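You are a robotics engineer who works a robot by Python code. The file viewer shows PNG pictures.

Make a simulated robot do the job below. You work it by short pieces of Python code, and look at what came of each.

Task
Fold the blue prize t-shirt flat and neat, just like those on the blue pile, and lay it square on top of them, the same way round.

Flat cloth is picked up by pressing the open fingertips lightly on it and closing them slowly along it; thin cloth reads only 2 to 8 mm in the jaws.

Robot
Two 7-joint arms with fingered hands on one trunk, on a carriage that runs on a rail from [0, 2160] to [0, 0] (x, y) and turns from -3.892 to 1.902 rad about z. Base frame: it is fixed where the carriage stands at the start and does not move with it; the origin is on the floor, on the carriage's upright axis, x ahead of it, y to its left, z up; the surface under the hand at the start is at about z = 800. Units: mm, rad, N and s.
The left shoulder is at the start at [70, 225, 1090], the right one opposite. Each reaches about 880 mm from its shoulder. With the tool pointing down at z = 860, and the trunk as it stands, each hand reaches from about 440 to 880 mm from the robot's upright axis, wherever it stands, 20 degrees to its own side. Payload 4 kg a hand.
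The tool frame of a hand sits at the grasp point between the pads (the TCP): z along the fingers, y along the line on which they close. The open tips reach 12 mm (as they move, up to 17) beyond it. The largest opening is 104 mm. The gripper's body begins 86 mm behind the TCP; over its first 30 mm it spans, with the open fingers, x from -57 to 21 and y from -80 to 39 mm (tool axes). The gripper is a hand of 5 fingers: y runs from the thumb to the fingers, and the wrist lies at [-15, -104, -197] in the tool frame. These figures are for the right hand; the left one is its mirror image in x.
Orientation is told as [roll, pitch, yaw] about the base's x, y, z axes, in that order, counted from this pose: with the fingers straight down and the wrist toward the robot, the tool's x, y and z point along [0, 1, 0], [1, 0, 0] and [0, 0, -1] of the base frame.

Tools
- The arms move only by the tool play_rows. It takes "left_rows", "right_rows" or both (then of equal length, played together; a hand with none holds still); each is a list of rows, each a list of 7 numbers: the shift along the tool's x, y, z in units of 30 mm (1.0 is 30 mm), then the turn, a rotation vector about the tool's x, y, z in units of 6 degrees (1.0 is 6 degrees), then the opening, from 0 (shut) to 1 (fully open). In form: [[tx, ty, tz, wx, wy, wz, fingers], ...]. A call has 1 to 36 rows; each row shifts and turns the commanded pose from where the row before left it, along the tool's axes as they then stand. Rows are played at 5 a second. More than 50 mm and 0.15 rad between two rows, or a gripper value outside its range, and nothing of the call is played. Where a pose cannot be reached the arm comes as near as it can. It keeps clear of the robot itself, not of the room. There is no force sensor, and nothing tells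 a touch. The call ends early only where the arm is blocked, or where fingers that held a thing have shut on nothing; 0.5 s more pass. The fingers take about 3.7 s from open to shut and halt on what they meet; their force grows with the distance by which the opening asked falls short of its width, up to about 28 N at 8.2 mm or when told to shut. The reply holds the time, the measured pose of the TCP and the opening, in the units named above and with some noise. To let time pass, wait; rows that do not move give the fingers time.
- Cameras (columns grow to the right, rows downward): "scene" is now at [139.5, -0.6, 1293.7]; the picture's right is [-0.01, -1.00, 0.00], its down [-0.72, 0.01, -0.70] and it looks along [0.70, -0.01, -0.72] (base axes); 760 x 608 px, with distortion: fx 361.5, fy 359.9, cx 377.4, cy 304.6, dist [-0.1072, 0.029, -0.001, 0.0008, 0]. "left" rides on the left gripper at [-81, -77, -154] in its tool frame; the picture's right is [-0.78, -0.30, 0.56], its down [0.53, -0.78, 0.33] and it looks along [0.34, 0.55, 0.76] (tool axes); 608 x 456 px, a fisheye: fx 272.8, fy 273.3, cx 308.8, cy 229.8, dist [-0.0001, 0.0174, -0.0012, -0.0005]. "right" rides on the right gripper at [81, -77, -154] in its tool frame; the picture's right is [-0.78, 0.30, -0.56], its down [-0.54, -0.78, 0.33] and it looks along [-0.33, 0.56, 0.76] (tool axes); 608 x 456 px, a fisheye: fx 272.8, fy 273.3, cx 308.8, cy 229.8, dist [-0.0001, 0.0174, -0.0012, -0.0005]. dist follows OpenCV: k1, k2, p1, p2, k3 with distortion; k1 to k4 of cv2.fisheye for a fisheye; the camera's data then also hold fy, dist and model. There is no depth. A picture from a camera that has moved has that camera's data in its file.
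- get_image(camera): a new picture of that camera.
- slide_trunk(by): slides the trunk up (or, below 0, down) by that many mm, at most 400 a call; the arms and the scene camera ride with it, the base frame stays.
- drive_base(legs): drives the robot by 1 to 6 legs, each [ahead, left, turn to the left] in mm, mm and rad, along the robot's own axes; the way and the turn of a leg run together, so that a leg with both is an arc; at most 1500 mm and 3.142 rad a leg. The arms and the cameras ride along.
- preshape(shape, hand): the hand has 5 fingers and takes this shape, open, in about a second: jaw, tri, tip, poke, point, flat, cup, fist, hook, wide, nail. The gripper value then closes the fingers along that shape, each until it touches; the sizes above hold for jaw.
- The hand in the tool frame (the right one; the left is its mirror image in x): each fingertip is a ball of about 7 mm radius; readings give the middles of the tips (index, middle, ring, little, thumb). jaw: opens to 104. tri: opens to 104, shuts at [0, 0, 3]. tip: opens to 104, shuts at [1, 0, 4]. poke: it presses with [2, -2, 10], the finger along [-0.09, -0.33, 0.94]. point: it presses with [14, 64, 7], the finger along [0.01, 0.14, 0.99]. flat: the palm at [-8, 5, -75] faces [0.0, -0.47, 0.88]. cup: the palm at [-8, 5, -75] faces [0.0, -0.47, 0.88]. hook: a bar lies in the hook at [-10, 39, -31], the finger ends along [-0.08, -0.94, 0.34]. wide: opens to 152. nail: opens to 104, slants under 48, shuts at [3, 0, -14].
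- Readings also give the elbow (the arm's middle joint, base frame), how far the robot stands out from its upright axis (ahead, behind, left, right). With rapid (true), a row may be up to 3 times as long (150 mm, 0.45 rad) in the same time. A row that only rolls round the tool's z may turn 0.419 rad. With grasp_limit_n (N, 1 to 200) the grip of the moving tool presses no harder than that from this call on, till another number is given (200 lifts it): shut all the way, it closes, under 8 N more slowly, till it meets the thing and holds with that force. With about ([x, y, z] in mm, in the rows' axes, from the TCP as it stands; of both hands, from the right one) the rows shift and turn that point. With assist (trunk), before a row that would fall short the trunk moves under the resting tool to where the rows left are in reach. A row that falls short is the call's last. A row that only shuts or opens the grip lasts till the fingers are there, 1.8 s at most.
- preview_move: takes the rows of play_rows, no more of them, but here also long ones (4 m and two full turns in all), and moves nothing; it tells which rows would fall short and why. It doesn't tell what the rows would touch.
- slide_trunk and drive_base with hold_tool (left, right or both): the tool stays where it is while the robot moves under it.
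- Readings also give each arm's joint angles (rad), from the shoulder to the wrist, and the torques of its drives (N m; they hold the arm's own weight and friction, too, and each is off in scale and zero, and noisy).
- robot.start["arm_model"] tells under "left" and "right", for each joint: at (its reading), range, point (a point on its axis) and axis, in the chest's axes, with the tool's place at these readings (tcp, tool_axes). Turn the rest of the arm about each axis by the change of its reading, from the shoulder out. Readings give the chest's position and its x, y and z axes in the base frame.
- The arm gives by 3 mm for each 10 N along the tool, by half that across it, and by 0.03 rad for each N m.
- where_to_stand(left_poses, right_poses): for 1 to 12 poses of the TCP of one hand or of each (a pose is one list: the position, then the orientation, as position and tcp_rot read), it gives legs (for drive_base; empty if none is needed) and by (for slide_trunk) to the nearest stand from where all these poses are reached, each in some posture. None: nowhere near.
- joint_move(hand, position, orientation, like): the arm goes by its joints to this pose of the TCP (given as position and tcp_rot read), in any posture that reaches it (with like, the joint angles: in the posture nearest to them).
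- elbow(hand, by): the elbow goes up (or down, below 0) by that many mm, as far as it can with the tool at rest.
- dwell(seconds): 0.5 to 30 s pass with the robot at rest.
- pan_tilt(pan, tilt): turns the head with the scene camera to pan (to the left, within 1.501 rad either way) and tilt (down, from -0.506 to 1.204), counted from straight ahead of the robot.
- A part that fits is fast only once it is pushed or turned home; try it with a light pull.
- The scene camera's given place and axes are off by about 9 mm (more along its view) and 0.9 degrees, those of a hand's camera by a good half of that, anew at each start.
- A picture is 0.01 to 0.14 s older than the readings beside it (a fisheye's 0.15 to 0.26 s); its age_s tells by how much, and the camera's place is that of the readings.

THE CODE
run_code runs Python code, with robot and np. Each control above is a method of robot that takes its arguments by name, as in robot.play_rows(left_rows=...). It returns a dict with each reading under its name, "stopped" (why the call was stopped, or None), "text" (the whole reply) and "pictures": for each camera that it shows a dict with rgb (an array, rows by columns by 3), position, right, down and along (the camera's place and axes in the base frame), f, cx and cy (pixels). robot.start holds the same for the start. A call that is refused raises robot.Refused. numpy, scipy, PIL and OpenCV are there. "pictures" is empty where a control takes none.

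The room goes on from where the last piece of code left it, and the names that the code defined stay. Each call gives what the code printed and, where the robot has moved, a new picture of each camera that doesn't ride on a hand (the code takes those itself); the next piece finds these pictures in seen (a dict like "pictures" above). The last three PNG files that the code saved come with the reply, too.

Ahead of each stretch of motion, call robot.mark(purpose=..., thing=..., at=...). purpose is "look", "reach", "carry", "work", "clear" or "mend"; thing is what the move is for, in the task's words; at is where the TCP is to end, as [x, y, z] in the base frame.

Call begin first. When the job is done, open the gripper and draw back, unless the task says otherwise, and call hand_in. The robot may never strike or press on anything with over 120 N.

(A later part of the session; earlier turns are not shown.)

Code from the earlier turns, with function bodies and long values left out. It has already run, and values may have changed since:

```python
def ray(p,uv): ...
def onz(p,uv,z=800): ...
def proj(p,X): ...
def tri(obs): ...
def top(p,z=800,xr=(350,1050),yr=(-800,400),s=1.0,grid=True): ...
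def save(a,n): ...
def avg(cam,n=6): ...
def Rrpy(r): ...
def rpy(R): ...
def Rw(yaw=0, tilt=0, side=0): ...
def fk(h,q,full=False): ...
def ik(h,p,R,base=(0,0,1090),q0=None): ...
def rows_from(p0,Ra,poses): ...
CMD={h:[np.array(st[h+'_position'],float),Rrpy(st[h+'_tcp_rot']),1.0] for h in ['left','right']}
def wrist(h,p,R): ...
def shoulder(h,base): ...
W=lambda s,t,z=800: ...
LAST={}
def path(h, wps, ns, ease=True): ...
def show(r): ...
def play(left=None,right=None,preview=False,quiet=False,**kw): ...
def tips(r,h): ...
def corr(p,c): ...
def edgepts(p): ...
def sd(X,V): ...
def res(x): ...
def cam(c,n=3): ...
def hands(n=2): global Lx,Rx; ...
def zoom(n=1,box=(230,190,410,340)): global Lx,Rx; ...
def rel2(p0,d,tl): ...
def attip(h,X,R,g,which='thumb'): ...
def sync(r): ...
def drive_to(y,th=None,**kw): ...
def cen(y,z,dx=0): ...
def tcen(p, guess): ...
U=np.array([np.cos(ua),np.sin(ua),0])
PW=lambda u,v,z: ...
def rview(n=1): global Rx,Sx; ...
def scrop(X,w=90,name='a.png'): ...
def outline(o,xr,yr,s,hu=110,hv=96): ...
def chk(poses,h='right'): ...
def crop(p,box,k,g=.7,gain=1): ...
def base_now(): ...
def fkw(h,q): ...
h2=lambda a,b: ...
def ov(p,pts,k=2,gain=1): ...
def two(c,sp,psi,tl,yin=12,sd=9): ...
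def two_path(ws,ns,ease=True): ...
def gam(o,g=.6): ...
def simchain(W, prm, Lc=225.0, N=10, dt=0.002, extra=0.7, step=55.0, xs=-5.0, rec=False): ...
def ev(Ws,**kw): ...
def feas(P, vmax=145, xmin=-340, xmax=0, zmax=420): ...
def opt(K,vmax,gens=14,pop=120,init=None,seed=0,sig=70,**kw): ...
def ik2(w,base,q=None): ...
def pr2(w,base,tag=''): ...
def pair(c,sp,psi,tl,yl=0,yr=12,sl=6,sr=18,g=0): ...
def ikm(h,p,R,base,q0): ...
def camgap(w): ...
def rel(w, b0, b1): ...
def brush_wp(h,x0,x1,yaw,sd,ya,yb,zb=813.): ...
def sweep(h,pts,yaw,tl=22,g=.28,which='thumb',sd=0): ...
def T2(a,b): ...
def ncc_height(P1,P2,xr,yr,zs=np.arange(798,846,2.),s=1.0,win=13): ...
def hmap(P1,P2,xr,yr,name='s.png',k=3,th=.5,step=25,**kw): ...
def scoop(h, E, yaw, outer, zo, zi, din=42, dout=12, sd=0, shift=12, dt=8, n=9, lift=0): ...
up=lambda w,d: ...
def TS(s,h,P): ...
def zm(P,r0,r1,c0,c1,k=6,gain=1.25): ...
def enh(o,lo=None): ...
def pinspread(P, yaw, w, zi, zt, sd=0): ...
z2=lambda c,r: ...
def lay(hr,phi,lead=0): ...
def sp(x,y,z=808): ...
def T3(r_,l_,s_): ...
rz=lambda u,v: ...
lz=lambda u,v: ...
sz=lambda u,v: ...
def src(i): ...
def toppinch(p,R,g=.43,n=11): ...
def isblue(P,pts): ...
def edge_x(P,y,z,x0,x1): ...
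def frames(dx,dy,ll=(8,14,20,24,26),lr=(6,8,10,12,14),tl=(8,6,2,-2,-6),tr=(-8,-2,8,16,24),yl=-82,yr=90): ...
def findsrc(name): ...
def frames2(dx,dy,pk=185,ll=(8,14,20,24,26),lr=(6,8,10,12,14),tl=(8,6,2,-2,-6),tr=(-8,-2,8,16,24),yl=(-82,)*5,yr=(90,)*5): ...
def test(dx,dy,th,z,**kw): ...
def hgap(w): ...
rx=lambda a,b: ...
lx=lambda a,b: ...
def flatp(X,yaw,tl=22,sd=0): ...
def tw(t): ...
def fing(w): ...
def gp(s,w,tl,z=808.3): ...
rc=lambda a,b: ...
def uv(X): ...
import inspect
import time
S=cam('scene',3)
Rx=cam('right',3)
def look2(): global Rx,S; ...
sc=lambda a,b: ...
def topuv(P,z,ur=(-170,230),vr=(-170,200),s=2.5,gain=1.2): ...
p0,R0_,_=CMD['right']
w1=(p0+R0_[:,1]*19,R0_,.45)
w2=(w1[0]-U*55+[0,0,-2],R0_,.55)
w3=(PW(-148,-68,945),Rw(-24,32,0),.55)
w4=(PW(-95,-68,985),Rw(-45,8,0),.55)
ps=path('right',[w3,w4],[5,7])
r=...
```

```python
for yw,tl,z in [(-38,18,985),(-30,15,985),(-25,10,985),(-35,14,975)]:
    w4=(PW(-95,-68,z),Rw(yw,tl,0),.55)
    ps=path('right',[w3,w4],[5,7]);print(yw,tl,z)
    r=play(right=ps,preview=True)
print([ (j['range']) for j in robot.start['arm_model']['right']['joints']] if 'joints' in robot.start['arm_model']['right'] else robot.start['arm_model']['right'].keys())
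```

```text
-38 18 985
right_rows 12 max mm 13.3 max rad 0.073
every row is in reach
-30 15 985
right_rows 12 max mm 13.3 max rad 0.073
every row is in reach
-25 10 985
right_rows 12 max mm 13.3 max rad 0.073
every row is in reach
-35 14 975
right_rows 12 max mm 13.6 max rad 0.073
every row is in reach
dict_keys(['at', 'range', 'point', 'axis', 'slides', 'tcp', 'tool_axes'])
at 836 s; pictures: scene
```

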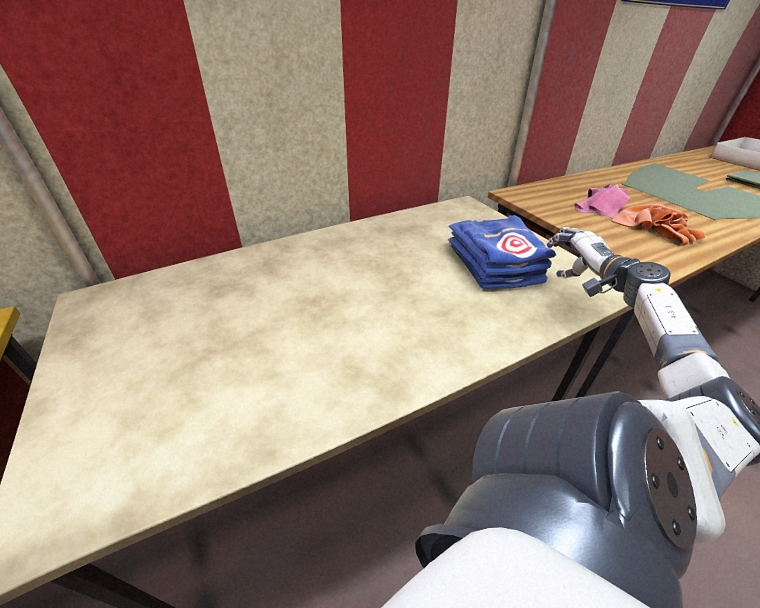

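```python
w4=(PW(-85,-65,975),Rw(-35,14,0),.55)
ps=path('right',[w3,w4],[5,7])
r=play(right=ps,preview=True)
print(robot.start['arm_model']['right']['range'])
if 'every row is in reach' in r['text']:
    robot.mark(purpose='look',thing='folded blue t-shirt on the blue pile',at=[float(v) for v in w4[0]])
    r=play(right=ps)
    time.sleep(.6);look2();save(topuv(Rx,880,gain=1.5),'a.png');print(tips(r,'right').round(),r['right_elbow'])
```

```text
right_rows 12 max mm 14.9 max rad 0.073
every row is in reach
[[-1.15192, 2.96706], [-0.40143, 2.56563], [-2.56563, 2.56563], [0.03491, 2.51327], [-2.86234, 2.86234], [-2.00713, 2.00713], [-3.00197, 3.00197]]
left [430.8 316.6 949.6] err [-0.1 -0.1  0.1] rot [0.002 0.    0.001] open 52.2 q [1.548, 0.806, -1.573, 2.251, 0.66, -1.262, 1.333]
right [ 624.5 -738.9  975.6] err [-1.   0.1  0.6] rot [-0.001  0.001 -0.003] open 56.0 q [-0.22, 1.168, 1.328, 0.993, -2.525, 1.183, 3.016]
t 840.1 stopped None chest [-0.1, 4.1, 1118.5] [1.2, 1.9, 0.462]
[[ 657. -754.  980.]
 [ 647. -768.  981.]
 [ 637. -782.  985.]
 [ 628. -794.  996.]
 [ 597. -720.  964.]] [288.0, -462.0, 1005.0]
at 840 s; pictures: scene, b.png, c.png, a.png
```

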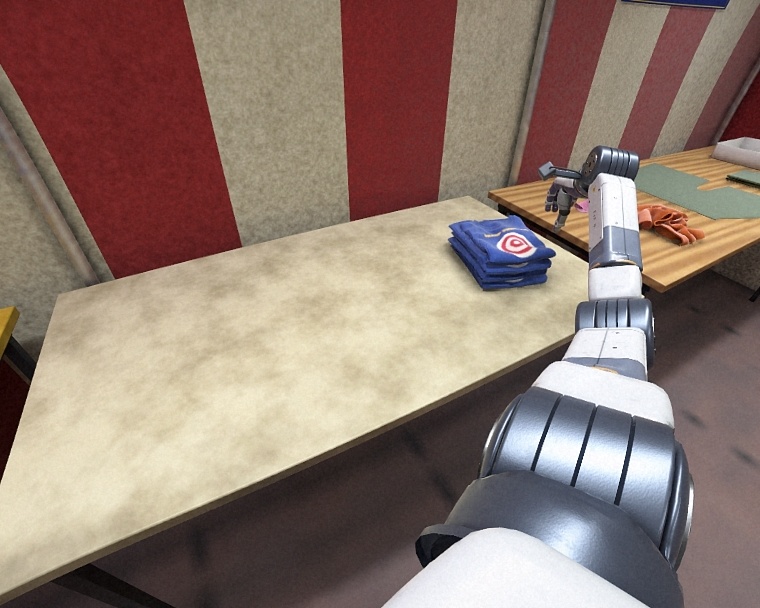

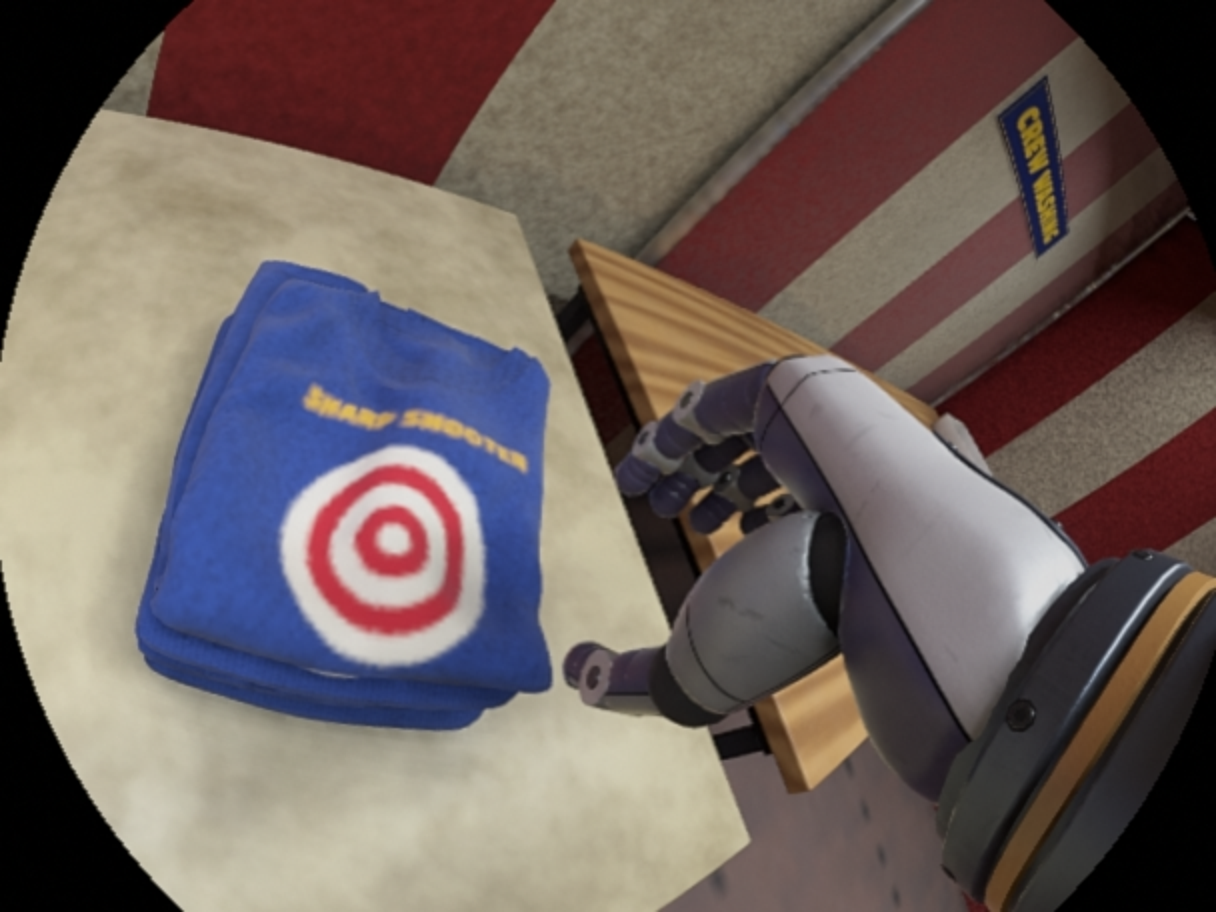

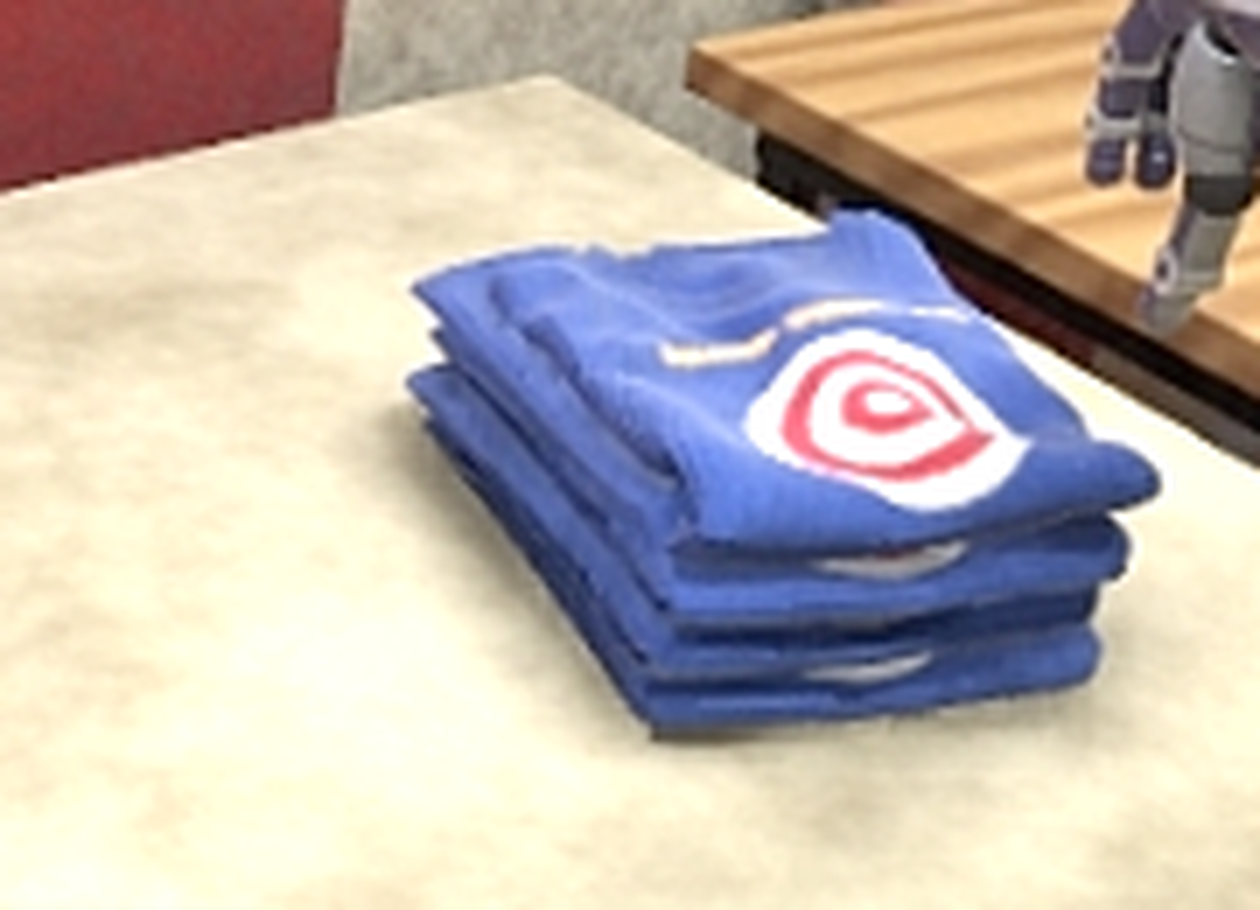

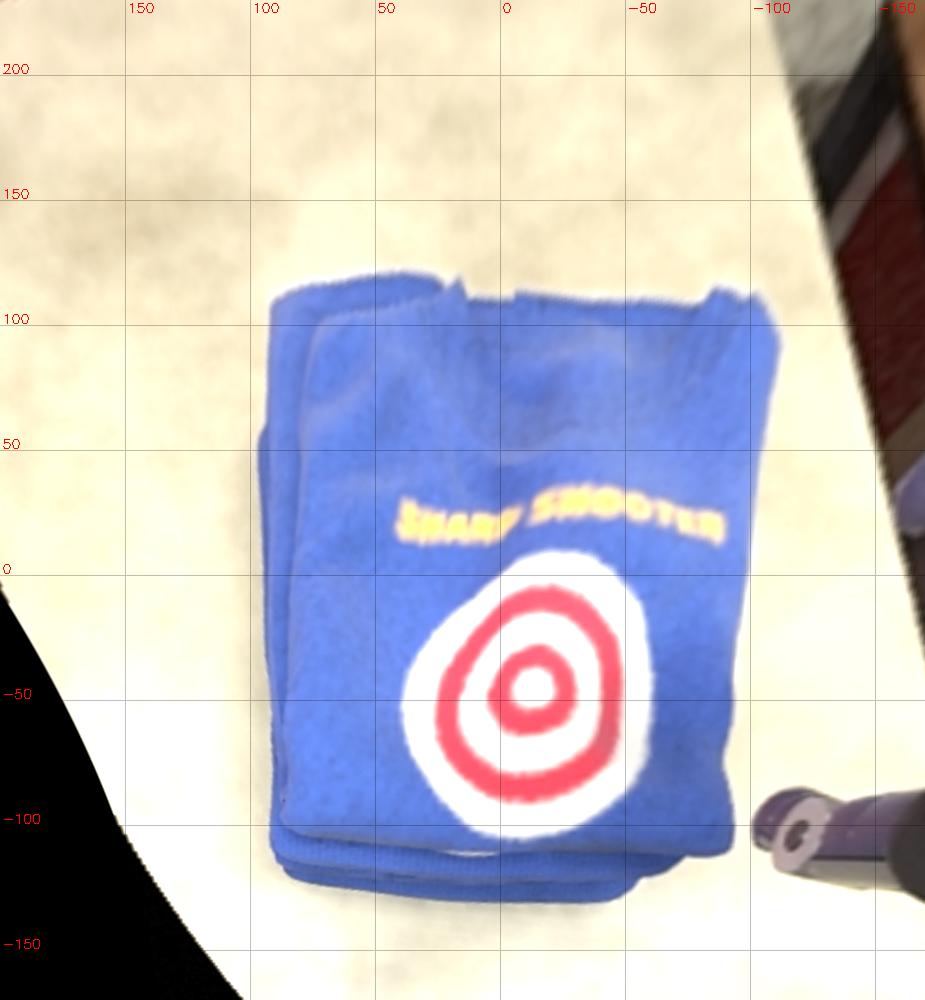

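```python
S=cam('scene',8);Rx=cam('right',8)
R_top1,S_top1=Rx,S
save(zm(Rx,115,380,55,295,5,1.6),'a.png');save(zm(S,200,300,440,565,10,1.15),'b.png')
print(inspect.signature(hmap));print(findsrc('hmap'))
```

```text
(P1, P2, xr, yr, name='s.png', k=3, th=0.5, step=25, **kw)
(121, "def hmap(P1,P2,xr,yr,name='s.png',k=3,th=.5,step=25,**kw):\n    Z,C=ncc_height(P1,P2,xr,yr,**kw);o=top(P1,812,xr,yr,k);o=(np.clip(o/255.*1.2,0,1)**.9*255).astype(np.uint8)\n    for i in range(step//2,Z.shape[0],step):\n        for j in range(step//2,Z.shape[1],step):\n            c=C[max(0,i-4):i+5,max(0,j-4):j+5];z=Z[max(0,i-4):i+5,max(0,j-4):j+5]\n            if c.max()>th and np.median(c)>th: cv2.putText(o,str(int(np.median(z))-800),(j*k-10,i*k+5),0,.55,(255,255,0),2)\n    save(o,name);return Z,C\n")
at 840 s; pictures: a.png, b.png
```

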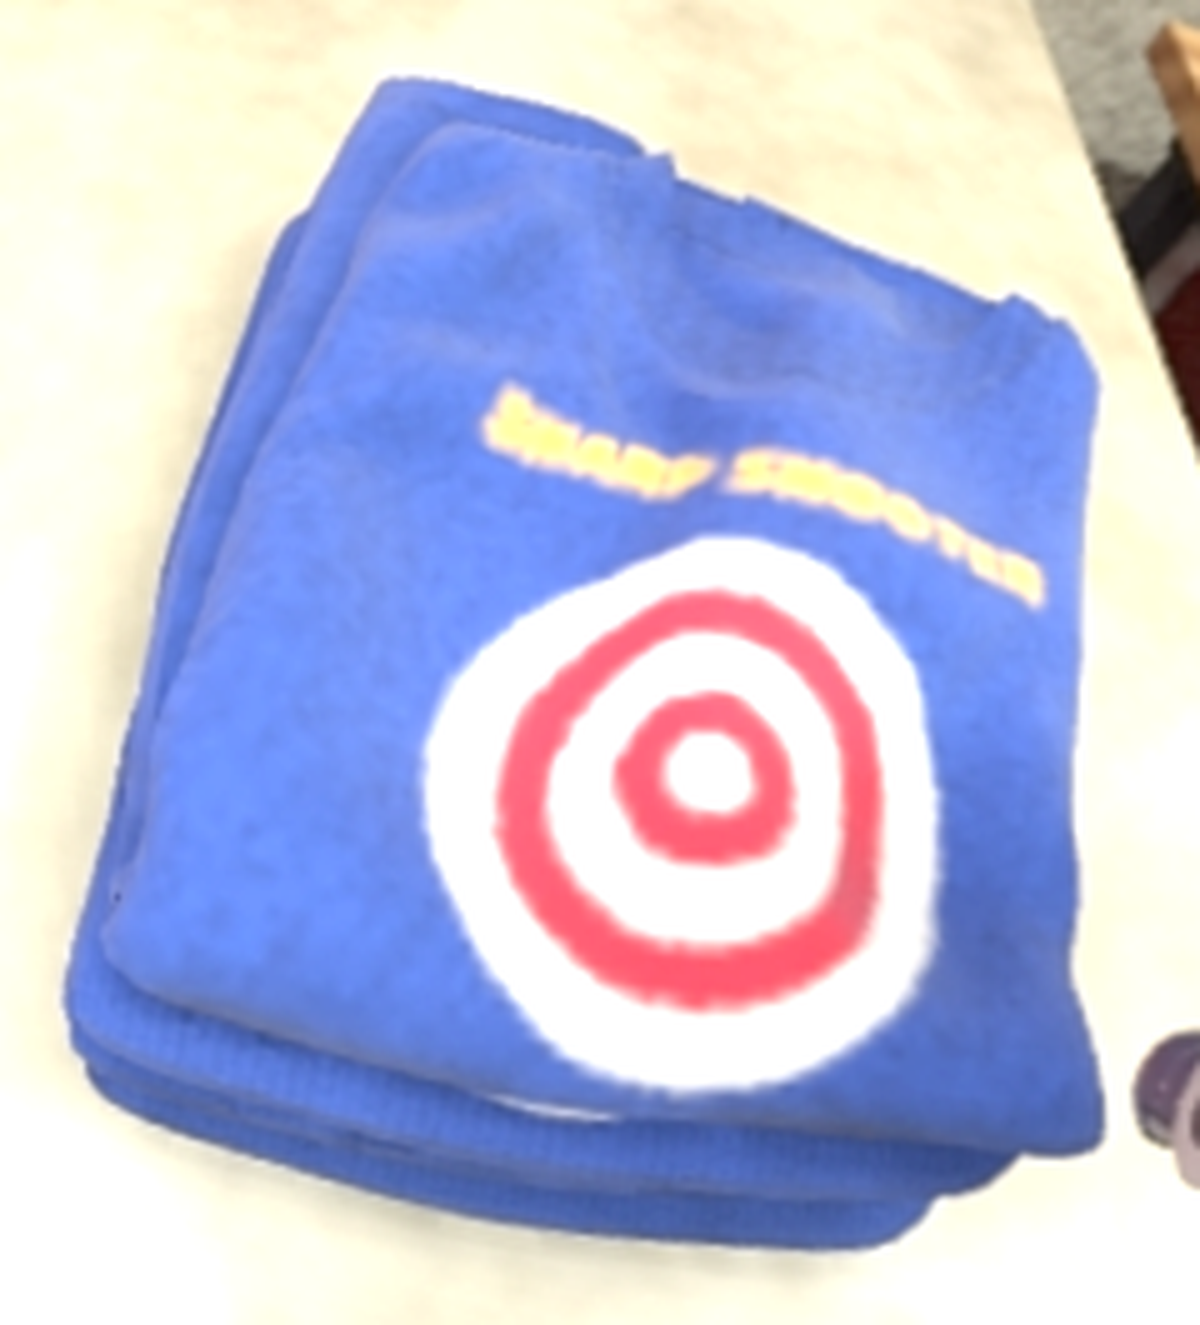

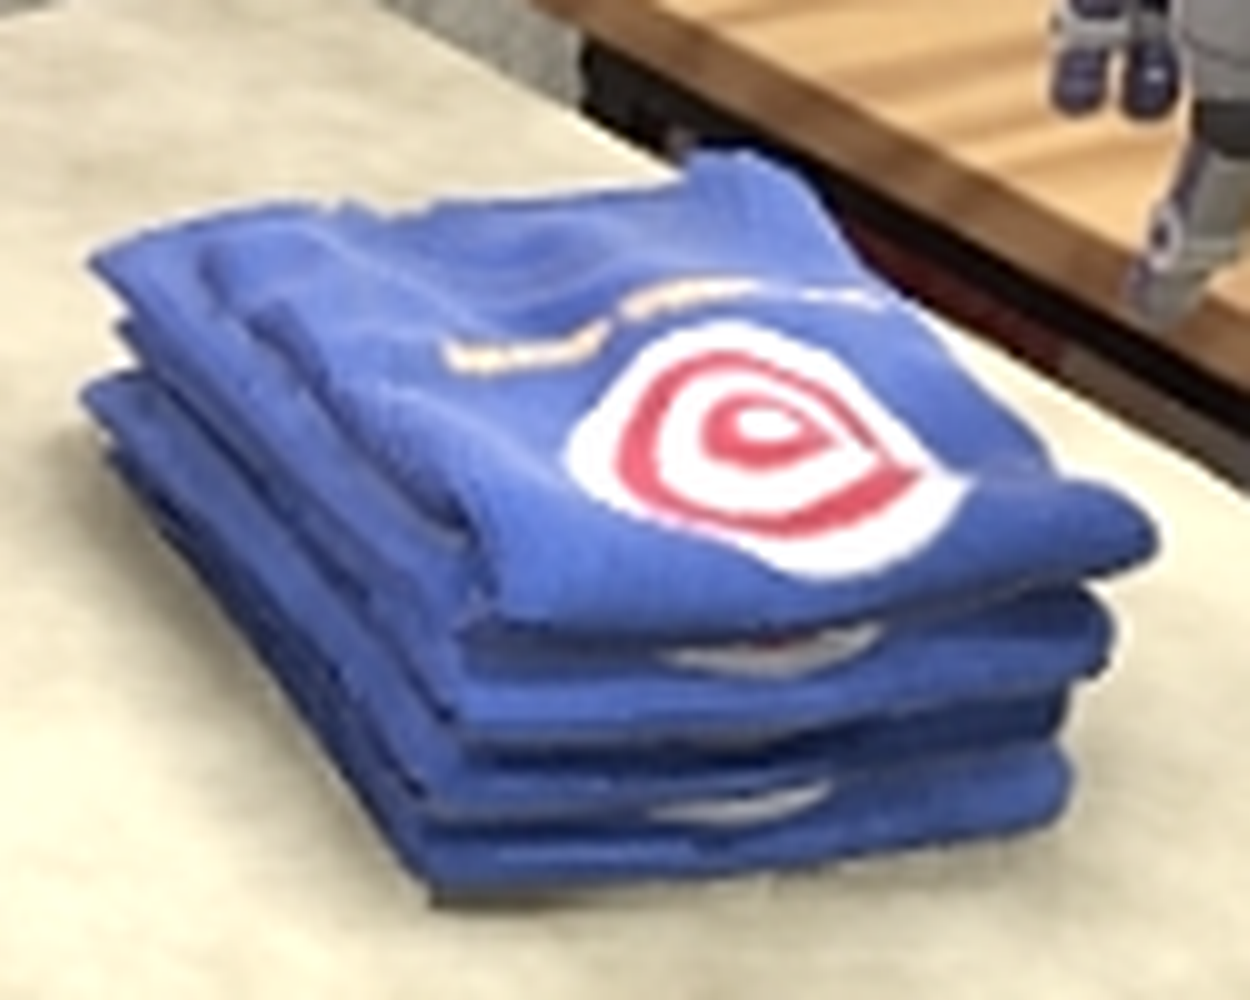

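```python
r5=lambda a,b:(55+(a+.5)/5-.5,115+(b+.5)/5-.5);s10=lambda a,b:(440+(a+.5)/10-.5,200+(b+.5)/10-.5)
for nm,r_,s_ in [('bull',r5(710,772),s10(770,422)),('S',r5(505,415),s10(462,355)),('gap',r5(720,470),s10(617,318)),('R',r5(1030,582),s10(875,300)),('disc top',r5(740,537),s10(712,321)),('disc left',r5(425,770),s10(567,458)),('disc bot',r5(690,1092),s10(840,577)),('disc right',r5(935,930),s10(975,480)),
  ('TLlow',r5(388,80),s10(87,262)),('TLtop',r5(440,128),s10(205,250)),('neckL',r5(668,155),s10(348,203)),('hem',r5(748,198),s10(432,203)),('neckR',r5(1015,295),s10(690,152)),('TR',r5(1098,375),s10(805,180)),('BR',r5(1100,1135),s10(1158,545)),('BL',r5(110,950),s10(465,630)),('pBL',r5(68,1005),s10(445,715))]:
    X,e=T3(r_,None,s_);print(nm,uv(X),(X[2]-856).round(),e)
```

```text
bull [-54.8  -7.9] 43.0 [0.1 0.1]
S [18. 38.] 29.0 [0.6 0.6]
gap [16.3 -6.7] 35.0 [0.4 0.4]
R [  7.7 -78.9] 37.0 [0.8 0.8]
disc top [-15.   -9.2] 52.0 [3.1 3.1]
disc left [-58.1  44.1] 38.0 [6.2 6.2]
disc bot [-103.5   -7.2] 26.0 [4.3 4.3]
disc right [-72.9 -57.6] 30.0 [1.7 1.7]
TLlow [131.4  93.6] 5.0 [0.2 0.2]
TLtop [100.4  73.4] 22.0 [0.3 0.3]
neckL [125.4  15.8] 18.0 [0.3 0.3]
hem [119.2  -7.9] 19.0 [0.1 0.1]
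neckR [ 99.9 -78.1] 37.0 [0.9 0.9]
TR [  82.2 -104.3] 35.0 [0.7 0.7]
BR [-109.3  -89. ] 29.0 [0.2 0.2]
BL [-94.4  89.7] 18.0 [3.6 3.6]
pBL [-101.7   96.9] 1.0 [1.9 1.9]
at 840 s; pictures: none, as the robot has not moved
```

```python
robot.mark(purpose='work',thing='smooth the folded blue t-shirt flat on the pile',at=[float(v) for v in flatp(PW(72,-28,879),-24,25)[0]])
r=robot.preshape(shape='flat',hand='right');LAST['r']=r;CMD['right'][2]=1.
print(r['right_fingertips'],r['right_opening'])
wA=flatp(PW(72,-28,925),-24,25);wB=flatp(PW(72,-28,879),-24,25);wC=flatp(PW(74,-14,879),-19,25);wD=flatp(PW(70,-14,925),-19,25)
ps=path('right',[wA,wB,wC,wD],[8,6,5,4])
r=play(right=ps,preview=True)
T=np.array(LAST['r']['right_fingertips'])
for w in (wA,wB,wC):
    X=w[0]+T@w[1].T;print([(*uv(x),round(x[2]-856)) for x in X],'palm',uv(w[0]+w[1]@[-8,5,-75]),(w[0]+w[1]@[-8,5,-75])[2]-856)
```

```text
[[11.2, 91.7, -19.7], [-9.6, 104.2, -16.9], [-31.3, 93.2, -18.9], [-54.0, 72.3, -31.4], [46.6, 51.7, -45.4]] 96.0
right_rows 23 max mm 25.3 max rad 0.036
every row is in reach
[(np.float64(63.4), np.float64(-4.5), 63), (np.float64(72.0), np.float64(-27.2), 66), (np.float64(57.5), np.float64(-46.6), 63), (np.float64(29.6), np.float64(-64.6), 66), (np.float64(23.4), np.float64(38.8), 70)] palm [-40.3  -5.2] 76.69405427071604
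[(np.float64(63.4), np.float64(-4.5), 17), (np.float64(72.0), np.float64(-27.2), 20), (np.float64(57.5), np.float64(-46.6), 17), (np.float64(29.6), np.float64(-64.6), 20), (np.float64(23.4), np.float64(38.8), 24)] palm [-40.3  -5.2] 30.694054270716038
[(np.float64(63.4), np.float64(8.7), 17), (np.float64(73.9), np.float64(-13.2), 20), (np.float64(61.2), np.float64(-33.8), 17), (np.float64(35.0), np.float64(-54.2), 20), (np.float64(19.8), np.float64(48.3), 24)] palm [-39.9  -1. ] 30.694054270716038
at 841 s; pictures: scene
```

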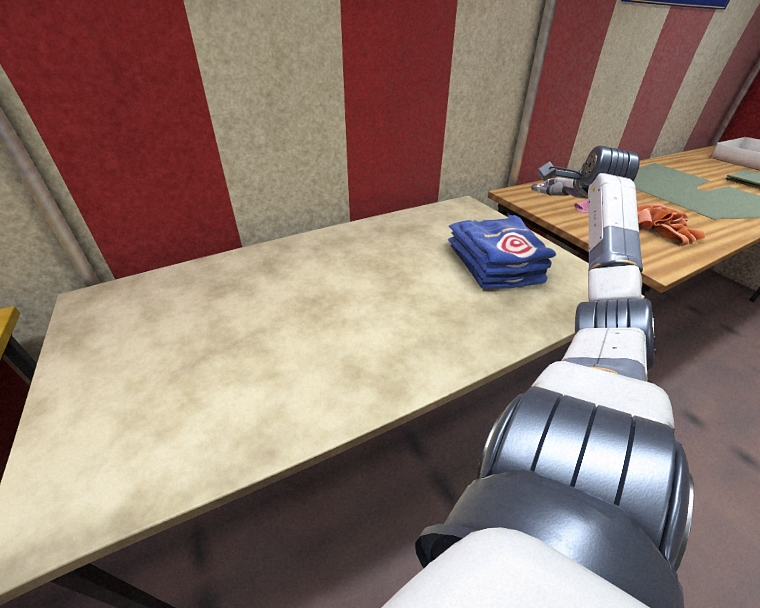

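```python
wB=flatp(PW(72,-28,881),-24,25)
ps=path('right',[wA,wB],[7,7])
r=play(right=ps)
time.sleep(.5);look2();r=robot.get_image(camera='scene');print([(*uv(x).tolist(),round(x[2]-856,1)) for x in tips(LAST['r'],'right')],LAST['r']['right_elbow'])
```

```text
left [430.8 316.8 949.6] err [-0.1  0.1  0.1] rot [0.002 0.    0.001] open 52.2 q [1.548, 0.806, -1.573, 2.251, 0.66, -1.262, 1.333]
right [ 710.5 -694.6  819.4] err [-0.7  0.6  0.8] rot [-0.005 -0.002 -0.004] open 0.0 q [0.0, 0.977, 0.979, 0.785, -2.239, 0.635, 2.662]
t 844.2 stopped None chest [-0.1, 4.2, 1118.6] [1.2, 1.9, 0.462]
[(64.2, -3.9, np.float64(26.1)), (71.0, -27.8, np.float64(27.0)), (58.5, -48.4, np.float64(26.7)), (28.7, -65.0, np.float64(28.4)), (24.0, 31.5, np.float64(29.6))] [303.0, -421.0, 942.0]
at 846 s; pictures: scene, b.png, c.png
```

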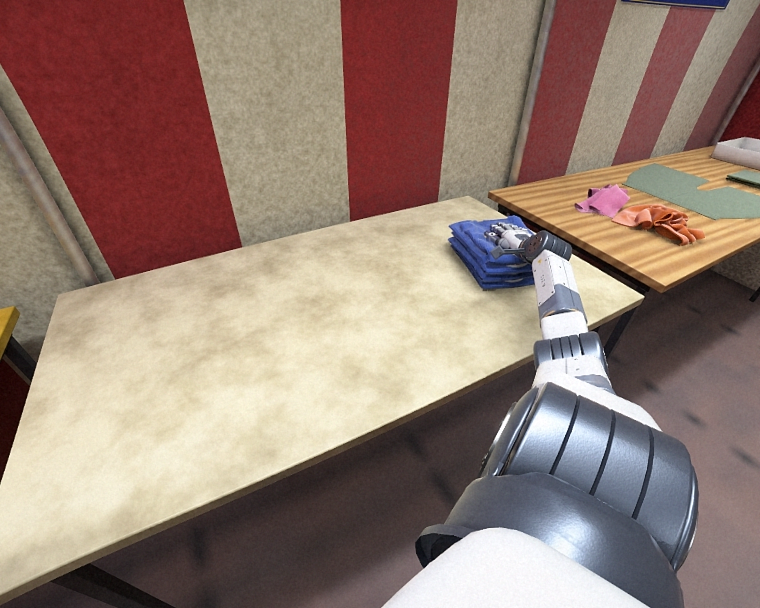

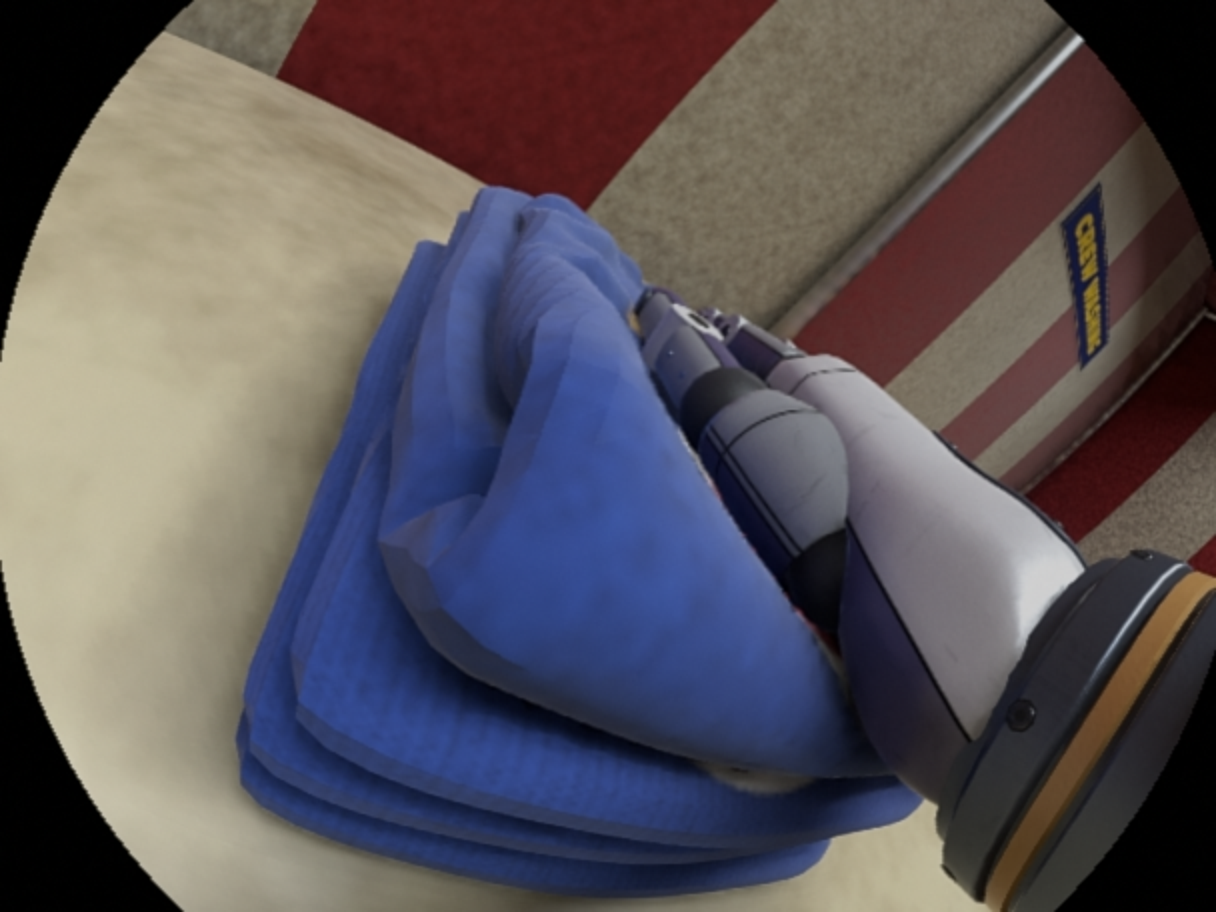

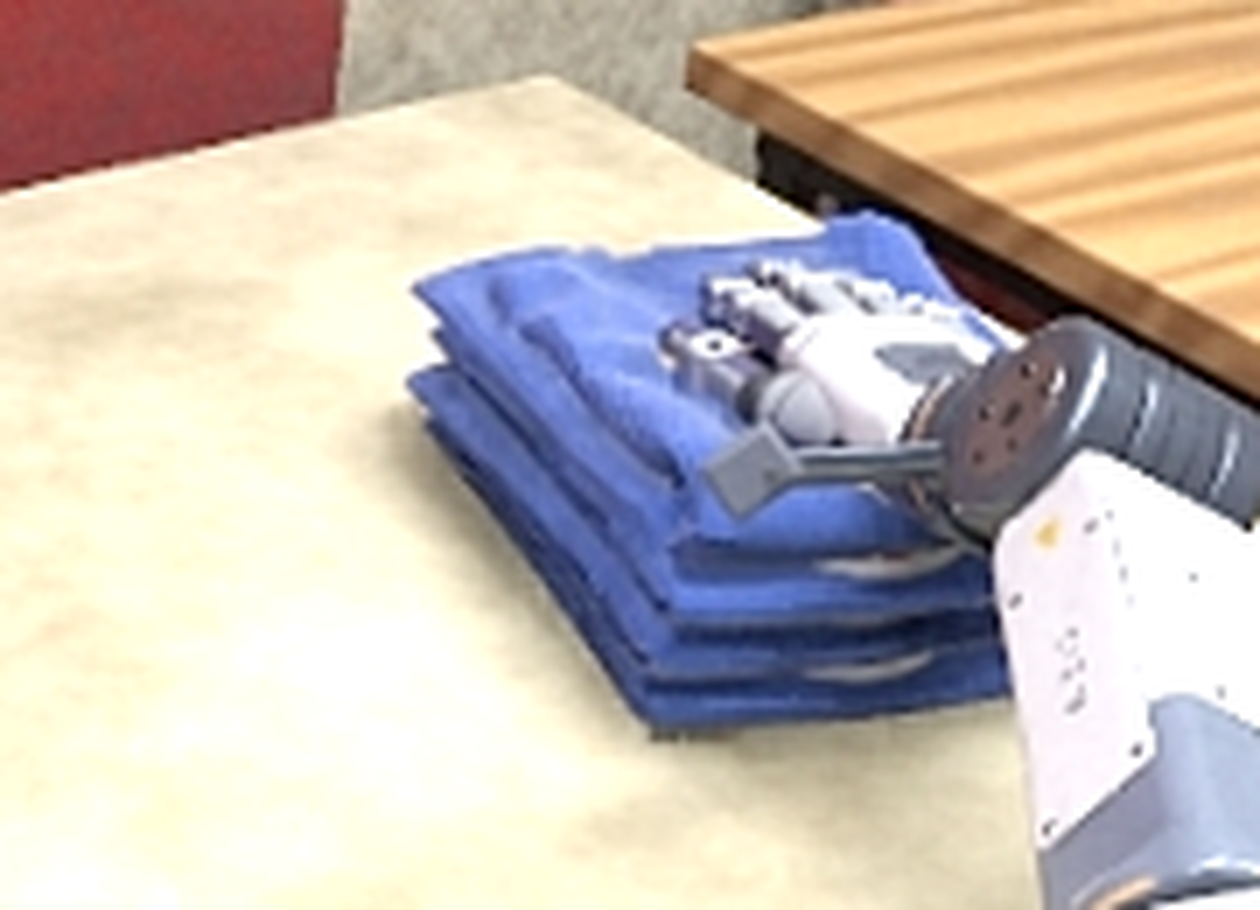

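```python
wB2=flatp(PW(72,-28,876),-24,25);wC=flatp(PW(70,-15,876),-20,25)
ps=path('right',[wB2,wC],[3,7])
r=play(right=ps,preview=True)
if 'every row is in reach' in r['text']:
    robot.mark(purpose='work',thing='smooth the folded blue t-shirt flat on the pile',at=[float(v) for v in wC[0]])
    r=play(right=ps)
    time.sleep(.5);look2();print([(*uv(x).tolist(),round(x[2]-856,1)) for x in tips(LAST['r'],'right')],LAST['r']['right_elbow'])
```

```text
right_rows 10 max mm 2.1 max rad 0.012
every row is in reach
left [430.4 316.7 949.8] err [-0.5  0.   0.3] rot [0. 0. 0.] open 52.2 q [1.548, 0.806, -1.573, 2.251, 0.66, -1.262, 1.333]
right [ 708.3 -687.9  815.7] err [-1.1 -0.4  2.1] rot [ 0.003 -0.003 -0.003] open 0.0 q [-0.007, 0.977, 0.998, 0.764, -2.124, 0.668, 2.522]
t 851.5 stopped None chest [-0.6, 4.3, 1118.6] [1.2, 1.9, 0.462]
[(60.5, 7.0, np.float64(22.3)), (69.6, -16.6, np.float64(21.7)), (58.0, -37.8, np.float64(22.6)), (29.0, -56.9, np.float64(21.4)), (19.0, 41.7, np.float64(25.8))] [302.0, -422.0, 943.0]
at 853 s; pictures: scene, b.png, c.png
```

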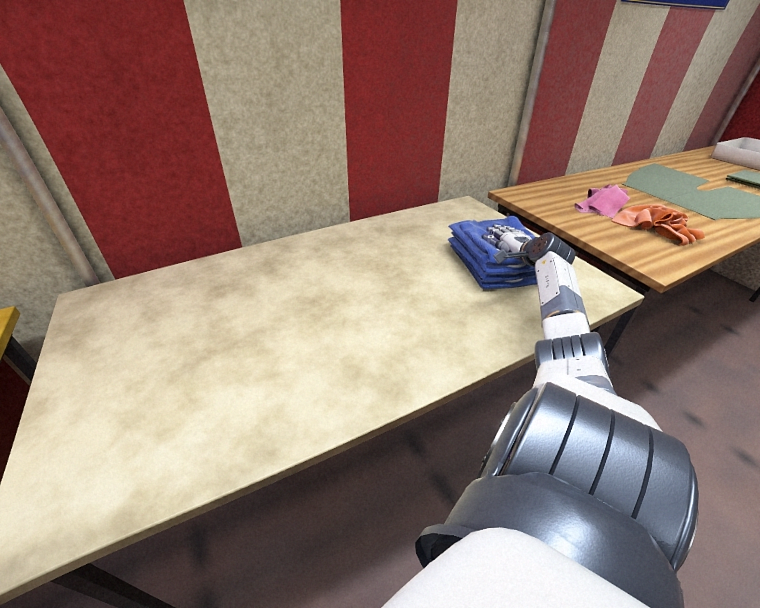

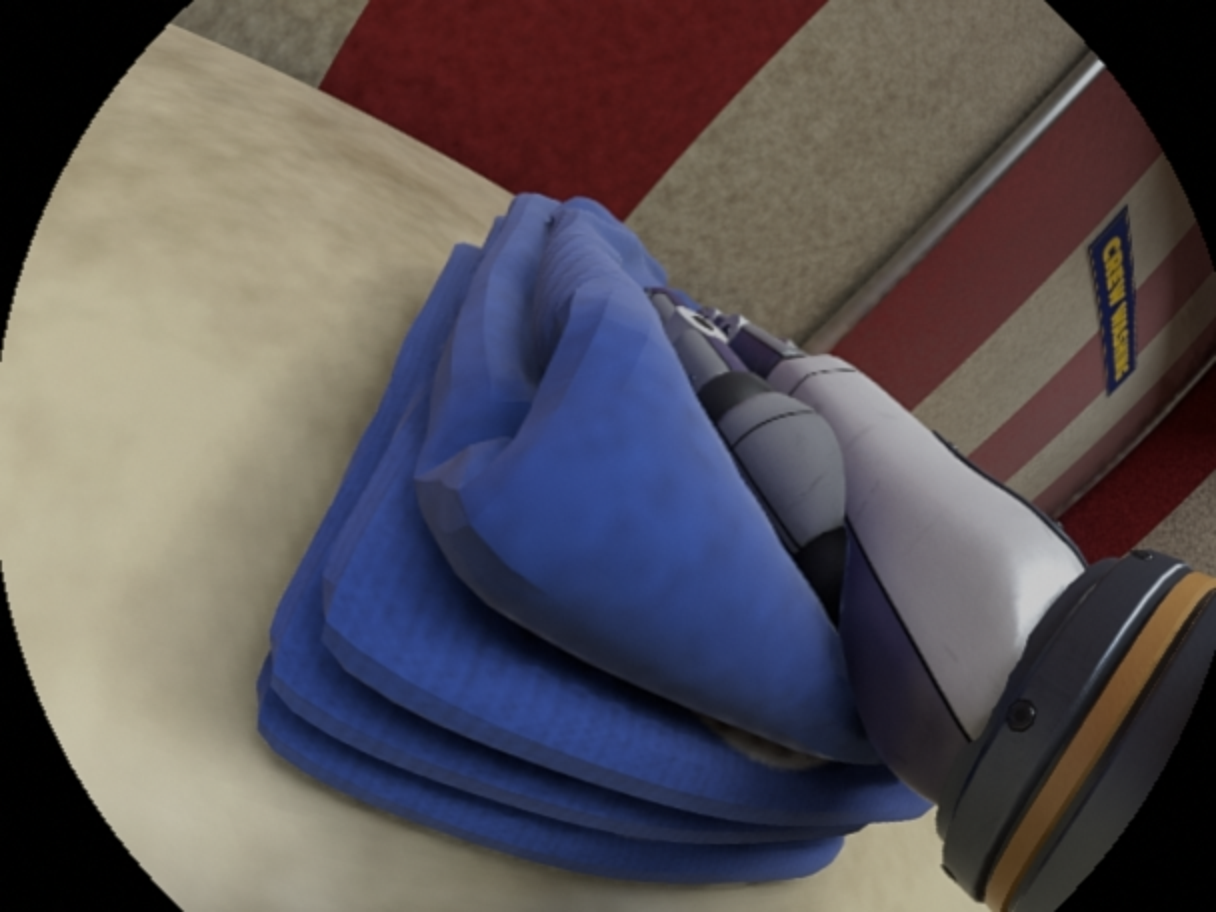

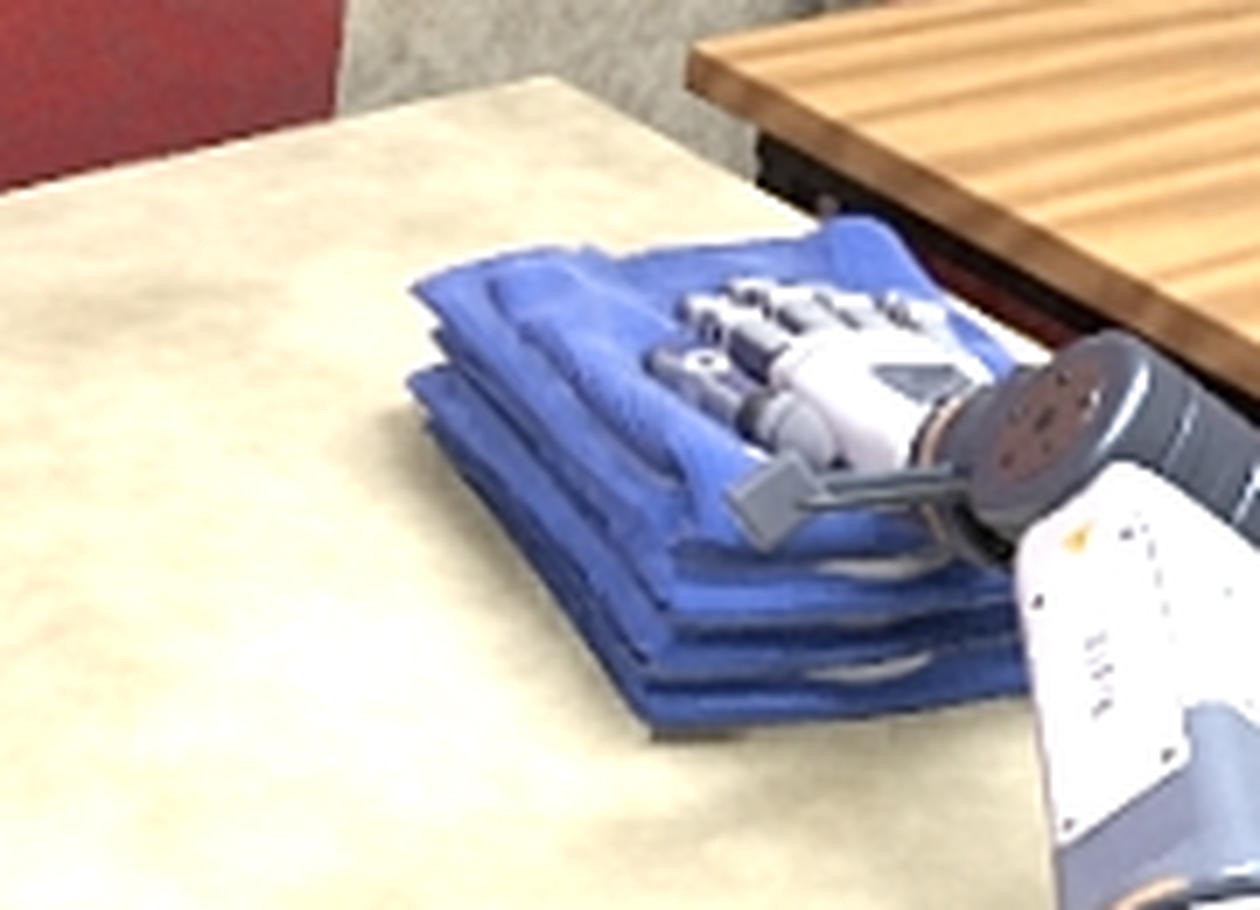

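```python
wD=flatp(PW(68,-17,915),-21,25)
wE=(PW(-70,-60,930),Rw(-30,18,0),1.)
ps=path('right',[wD,wE],[4,6])
r=play(right=ps,preview=True)
if 'every row is in reach' in r['text']:
    robot.mark(purpose='clear',thing='folded blue t-shirt on the blue pile',at=[float(v) for v in wE[0]])
    r=play(right=ps)
    time.sleep(.8);S=cam('scene',8);Rx=cam('right',8);R_top2,S_top2=Rx,S
    save(topuv(Rx,882,gain=1.5),'c.png');save(zm(Rx,90,400,40,340,4,1.5),'a.png');save(zm(S,200,300,440,565,10,1.15),'b.png')
```

```text
right_rows 10 max mm 26.5 max rad 0.039
every row is in reach
left [430.8 316.8 949.5] err [-0.1  0.1  0. ] rot [0. 0. 0.] open 52.2 q [1.546, 0.806, -1.573, 2.251, 0.66, -1.262, 1.333]
right [ 640.2 -737.   930. ] err [-1.1  0.7  0. ] rot [0.003 0.002 0.   ] open 0.0 q [-0.239, 1.1, 1.283, 0.956, -2.393, 1.016, 2.897]
t 855.3 stopped None chest [0.0, 4.2, 1118.5] [1.2, 1.9, 0.462]
at 855 s; pictures: scene, c.png, a.png, b.png
```

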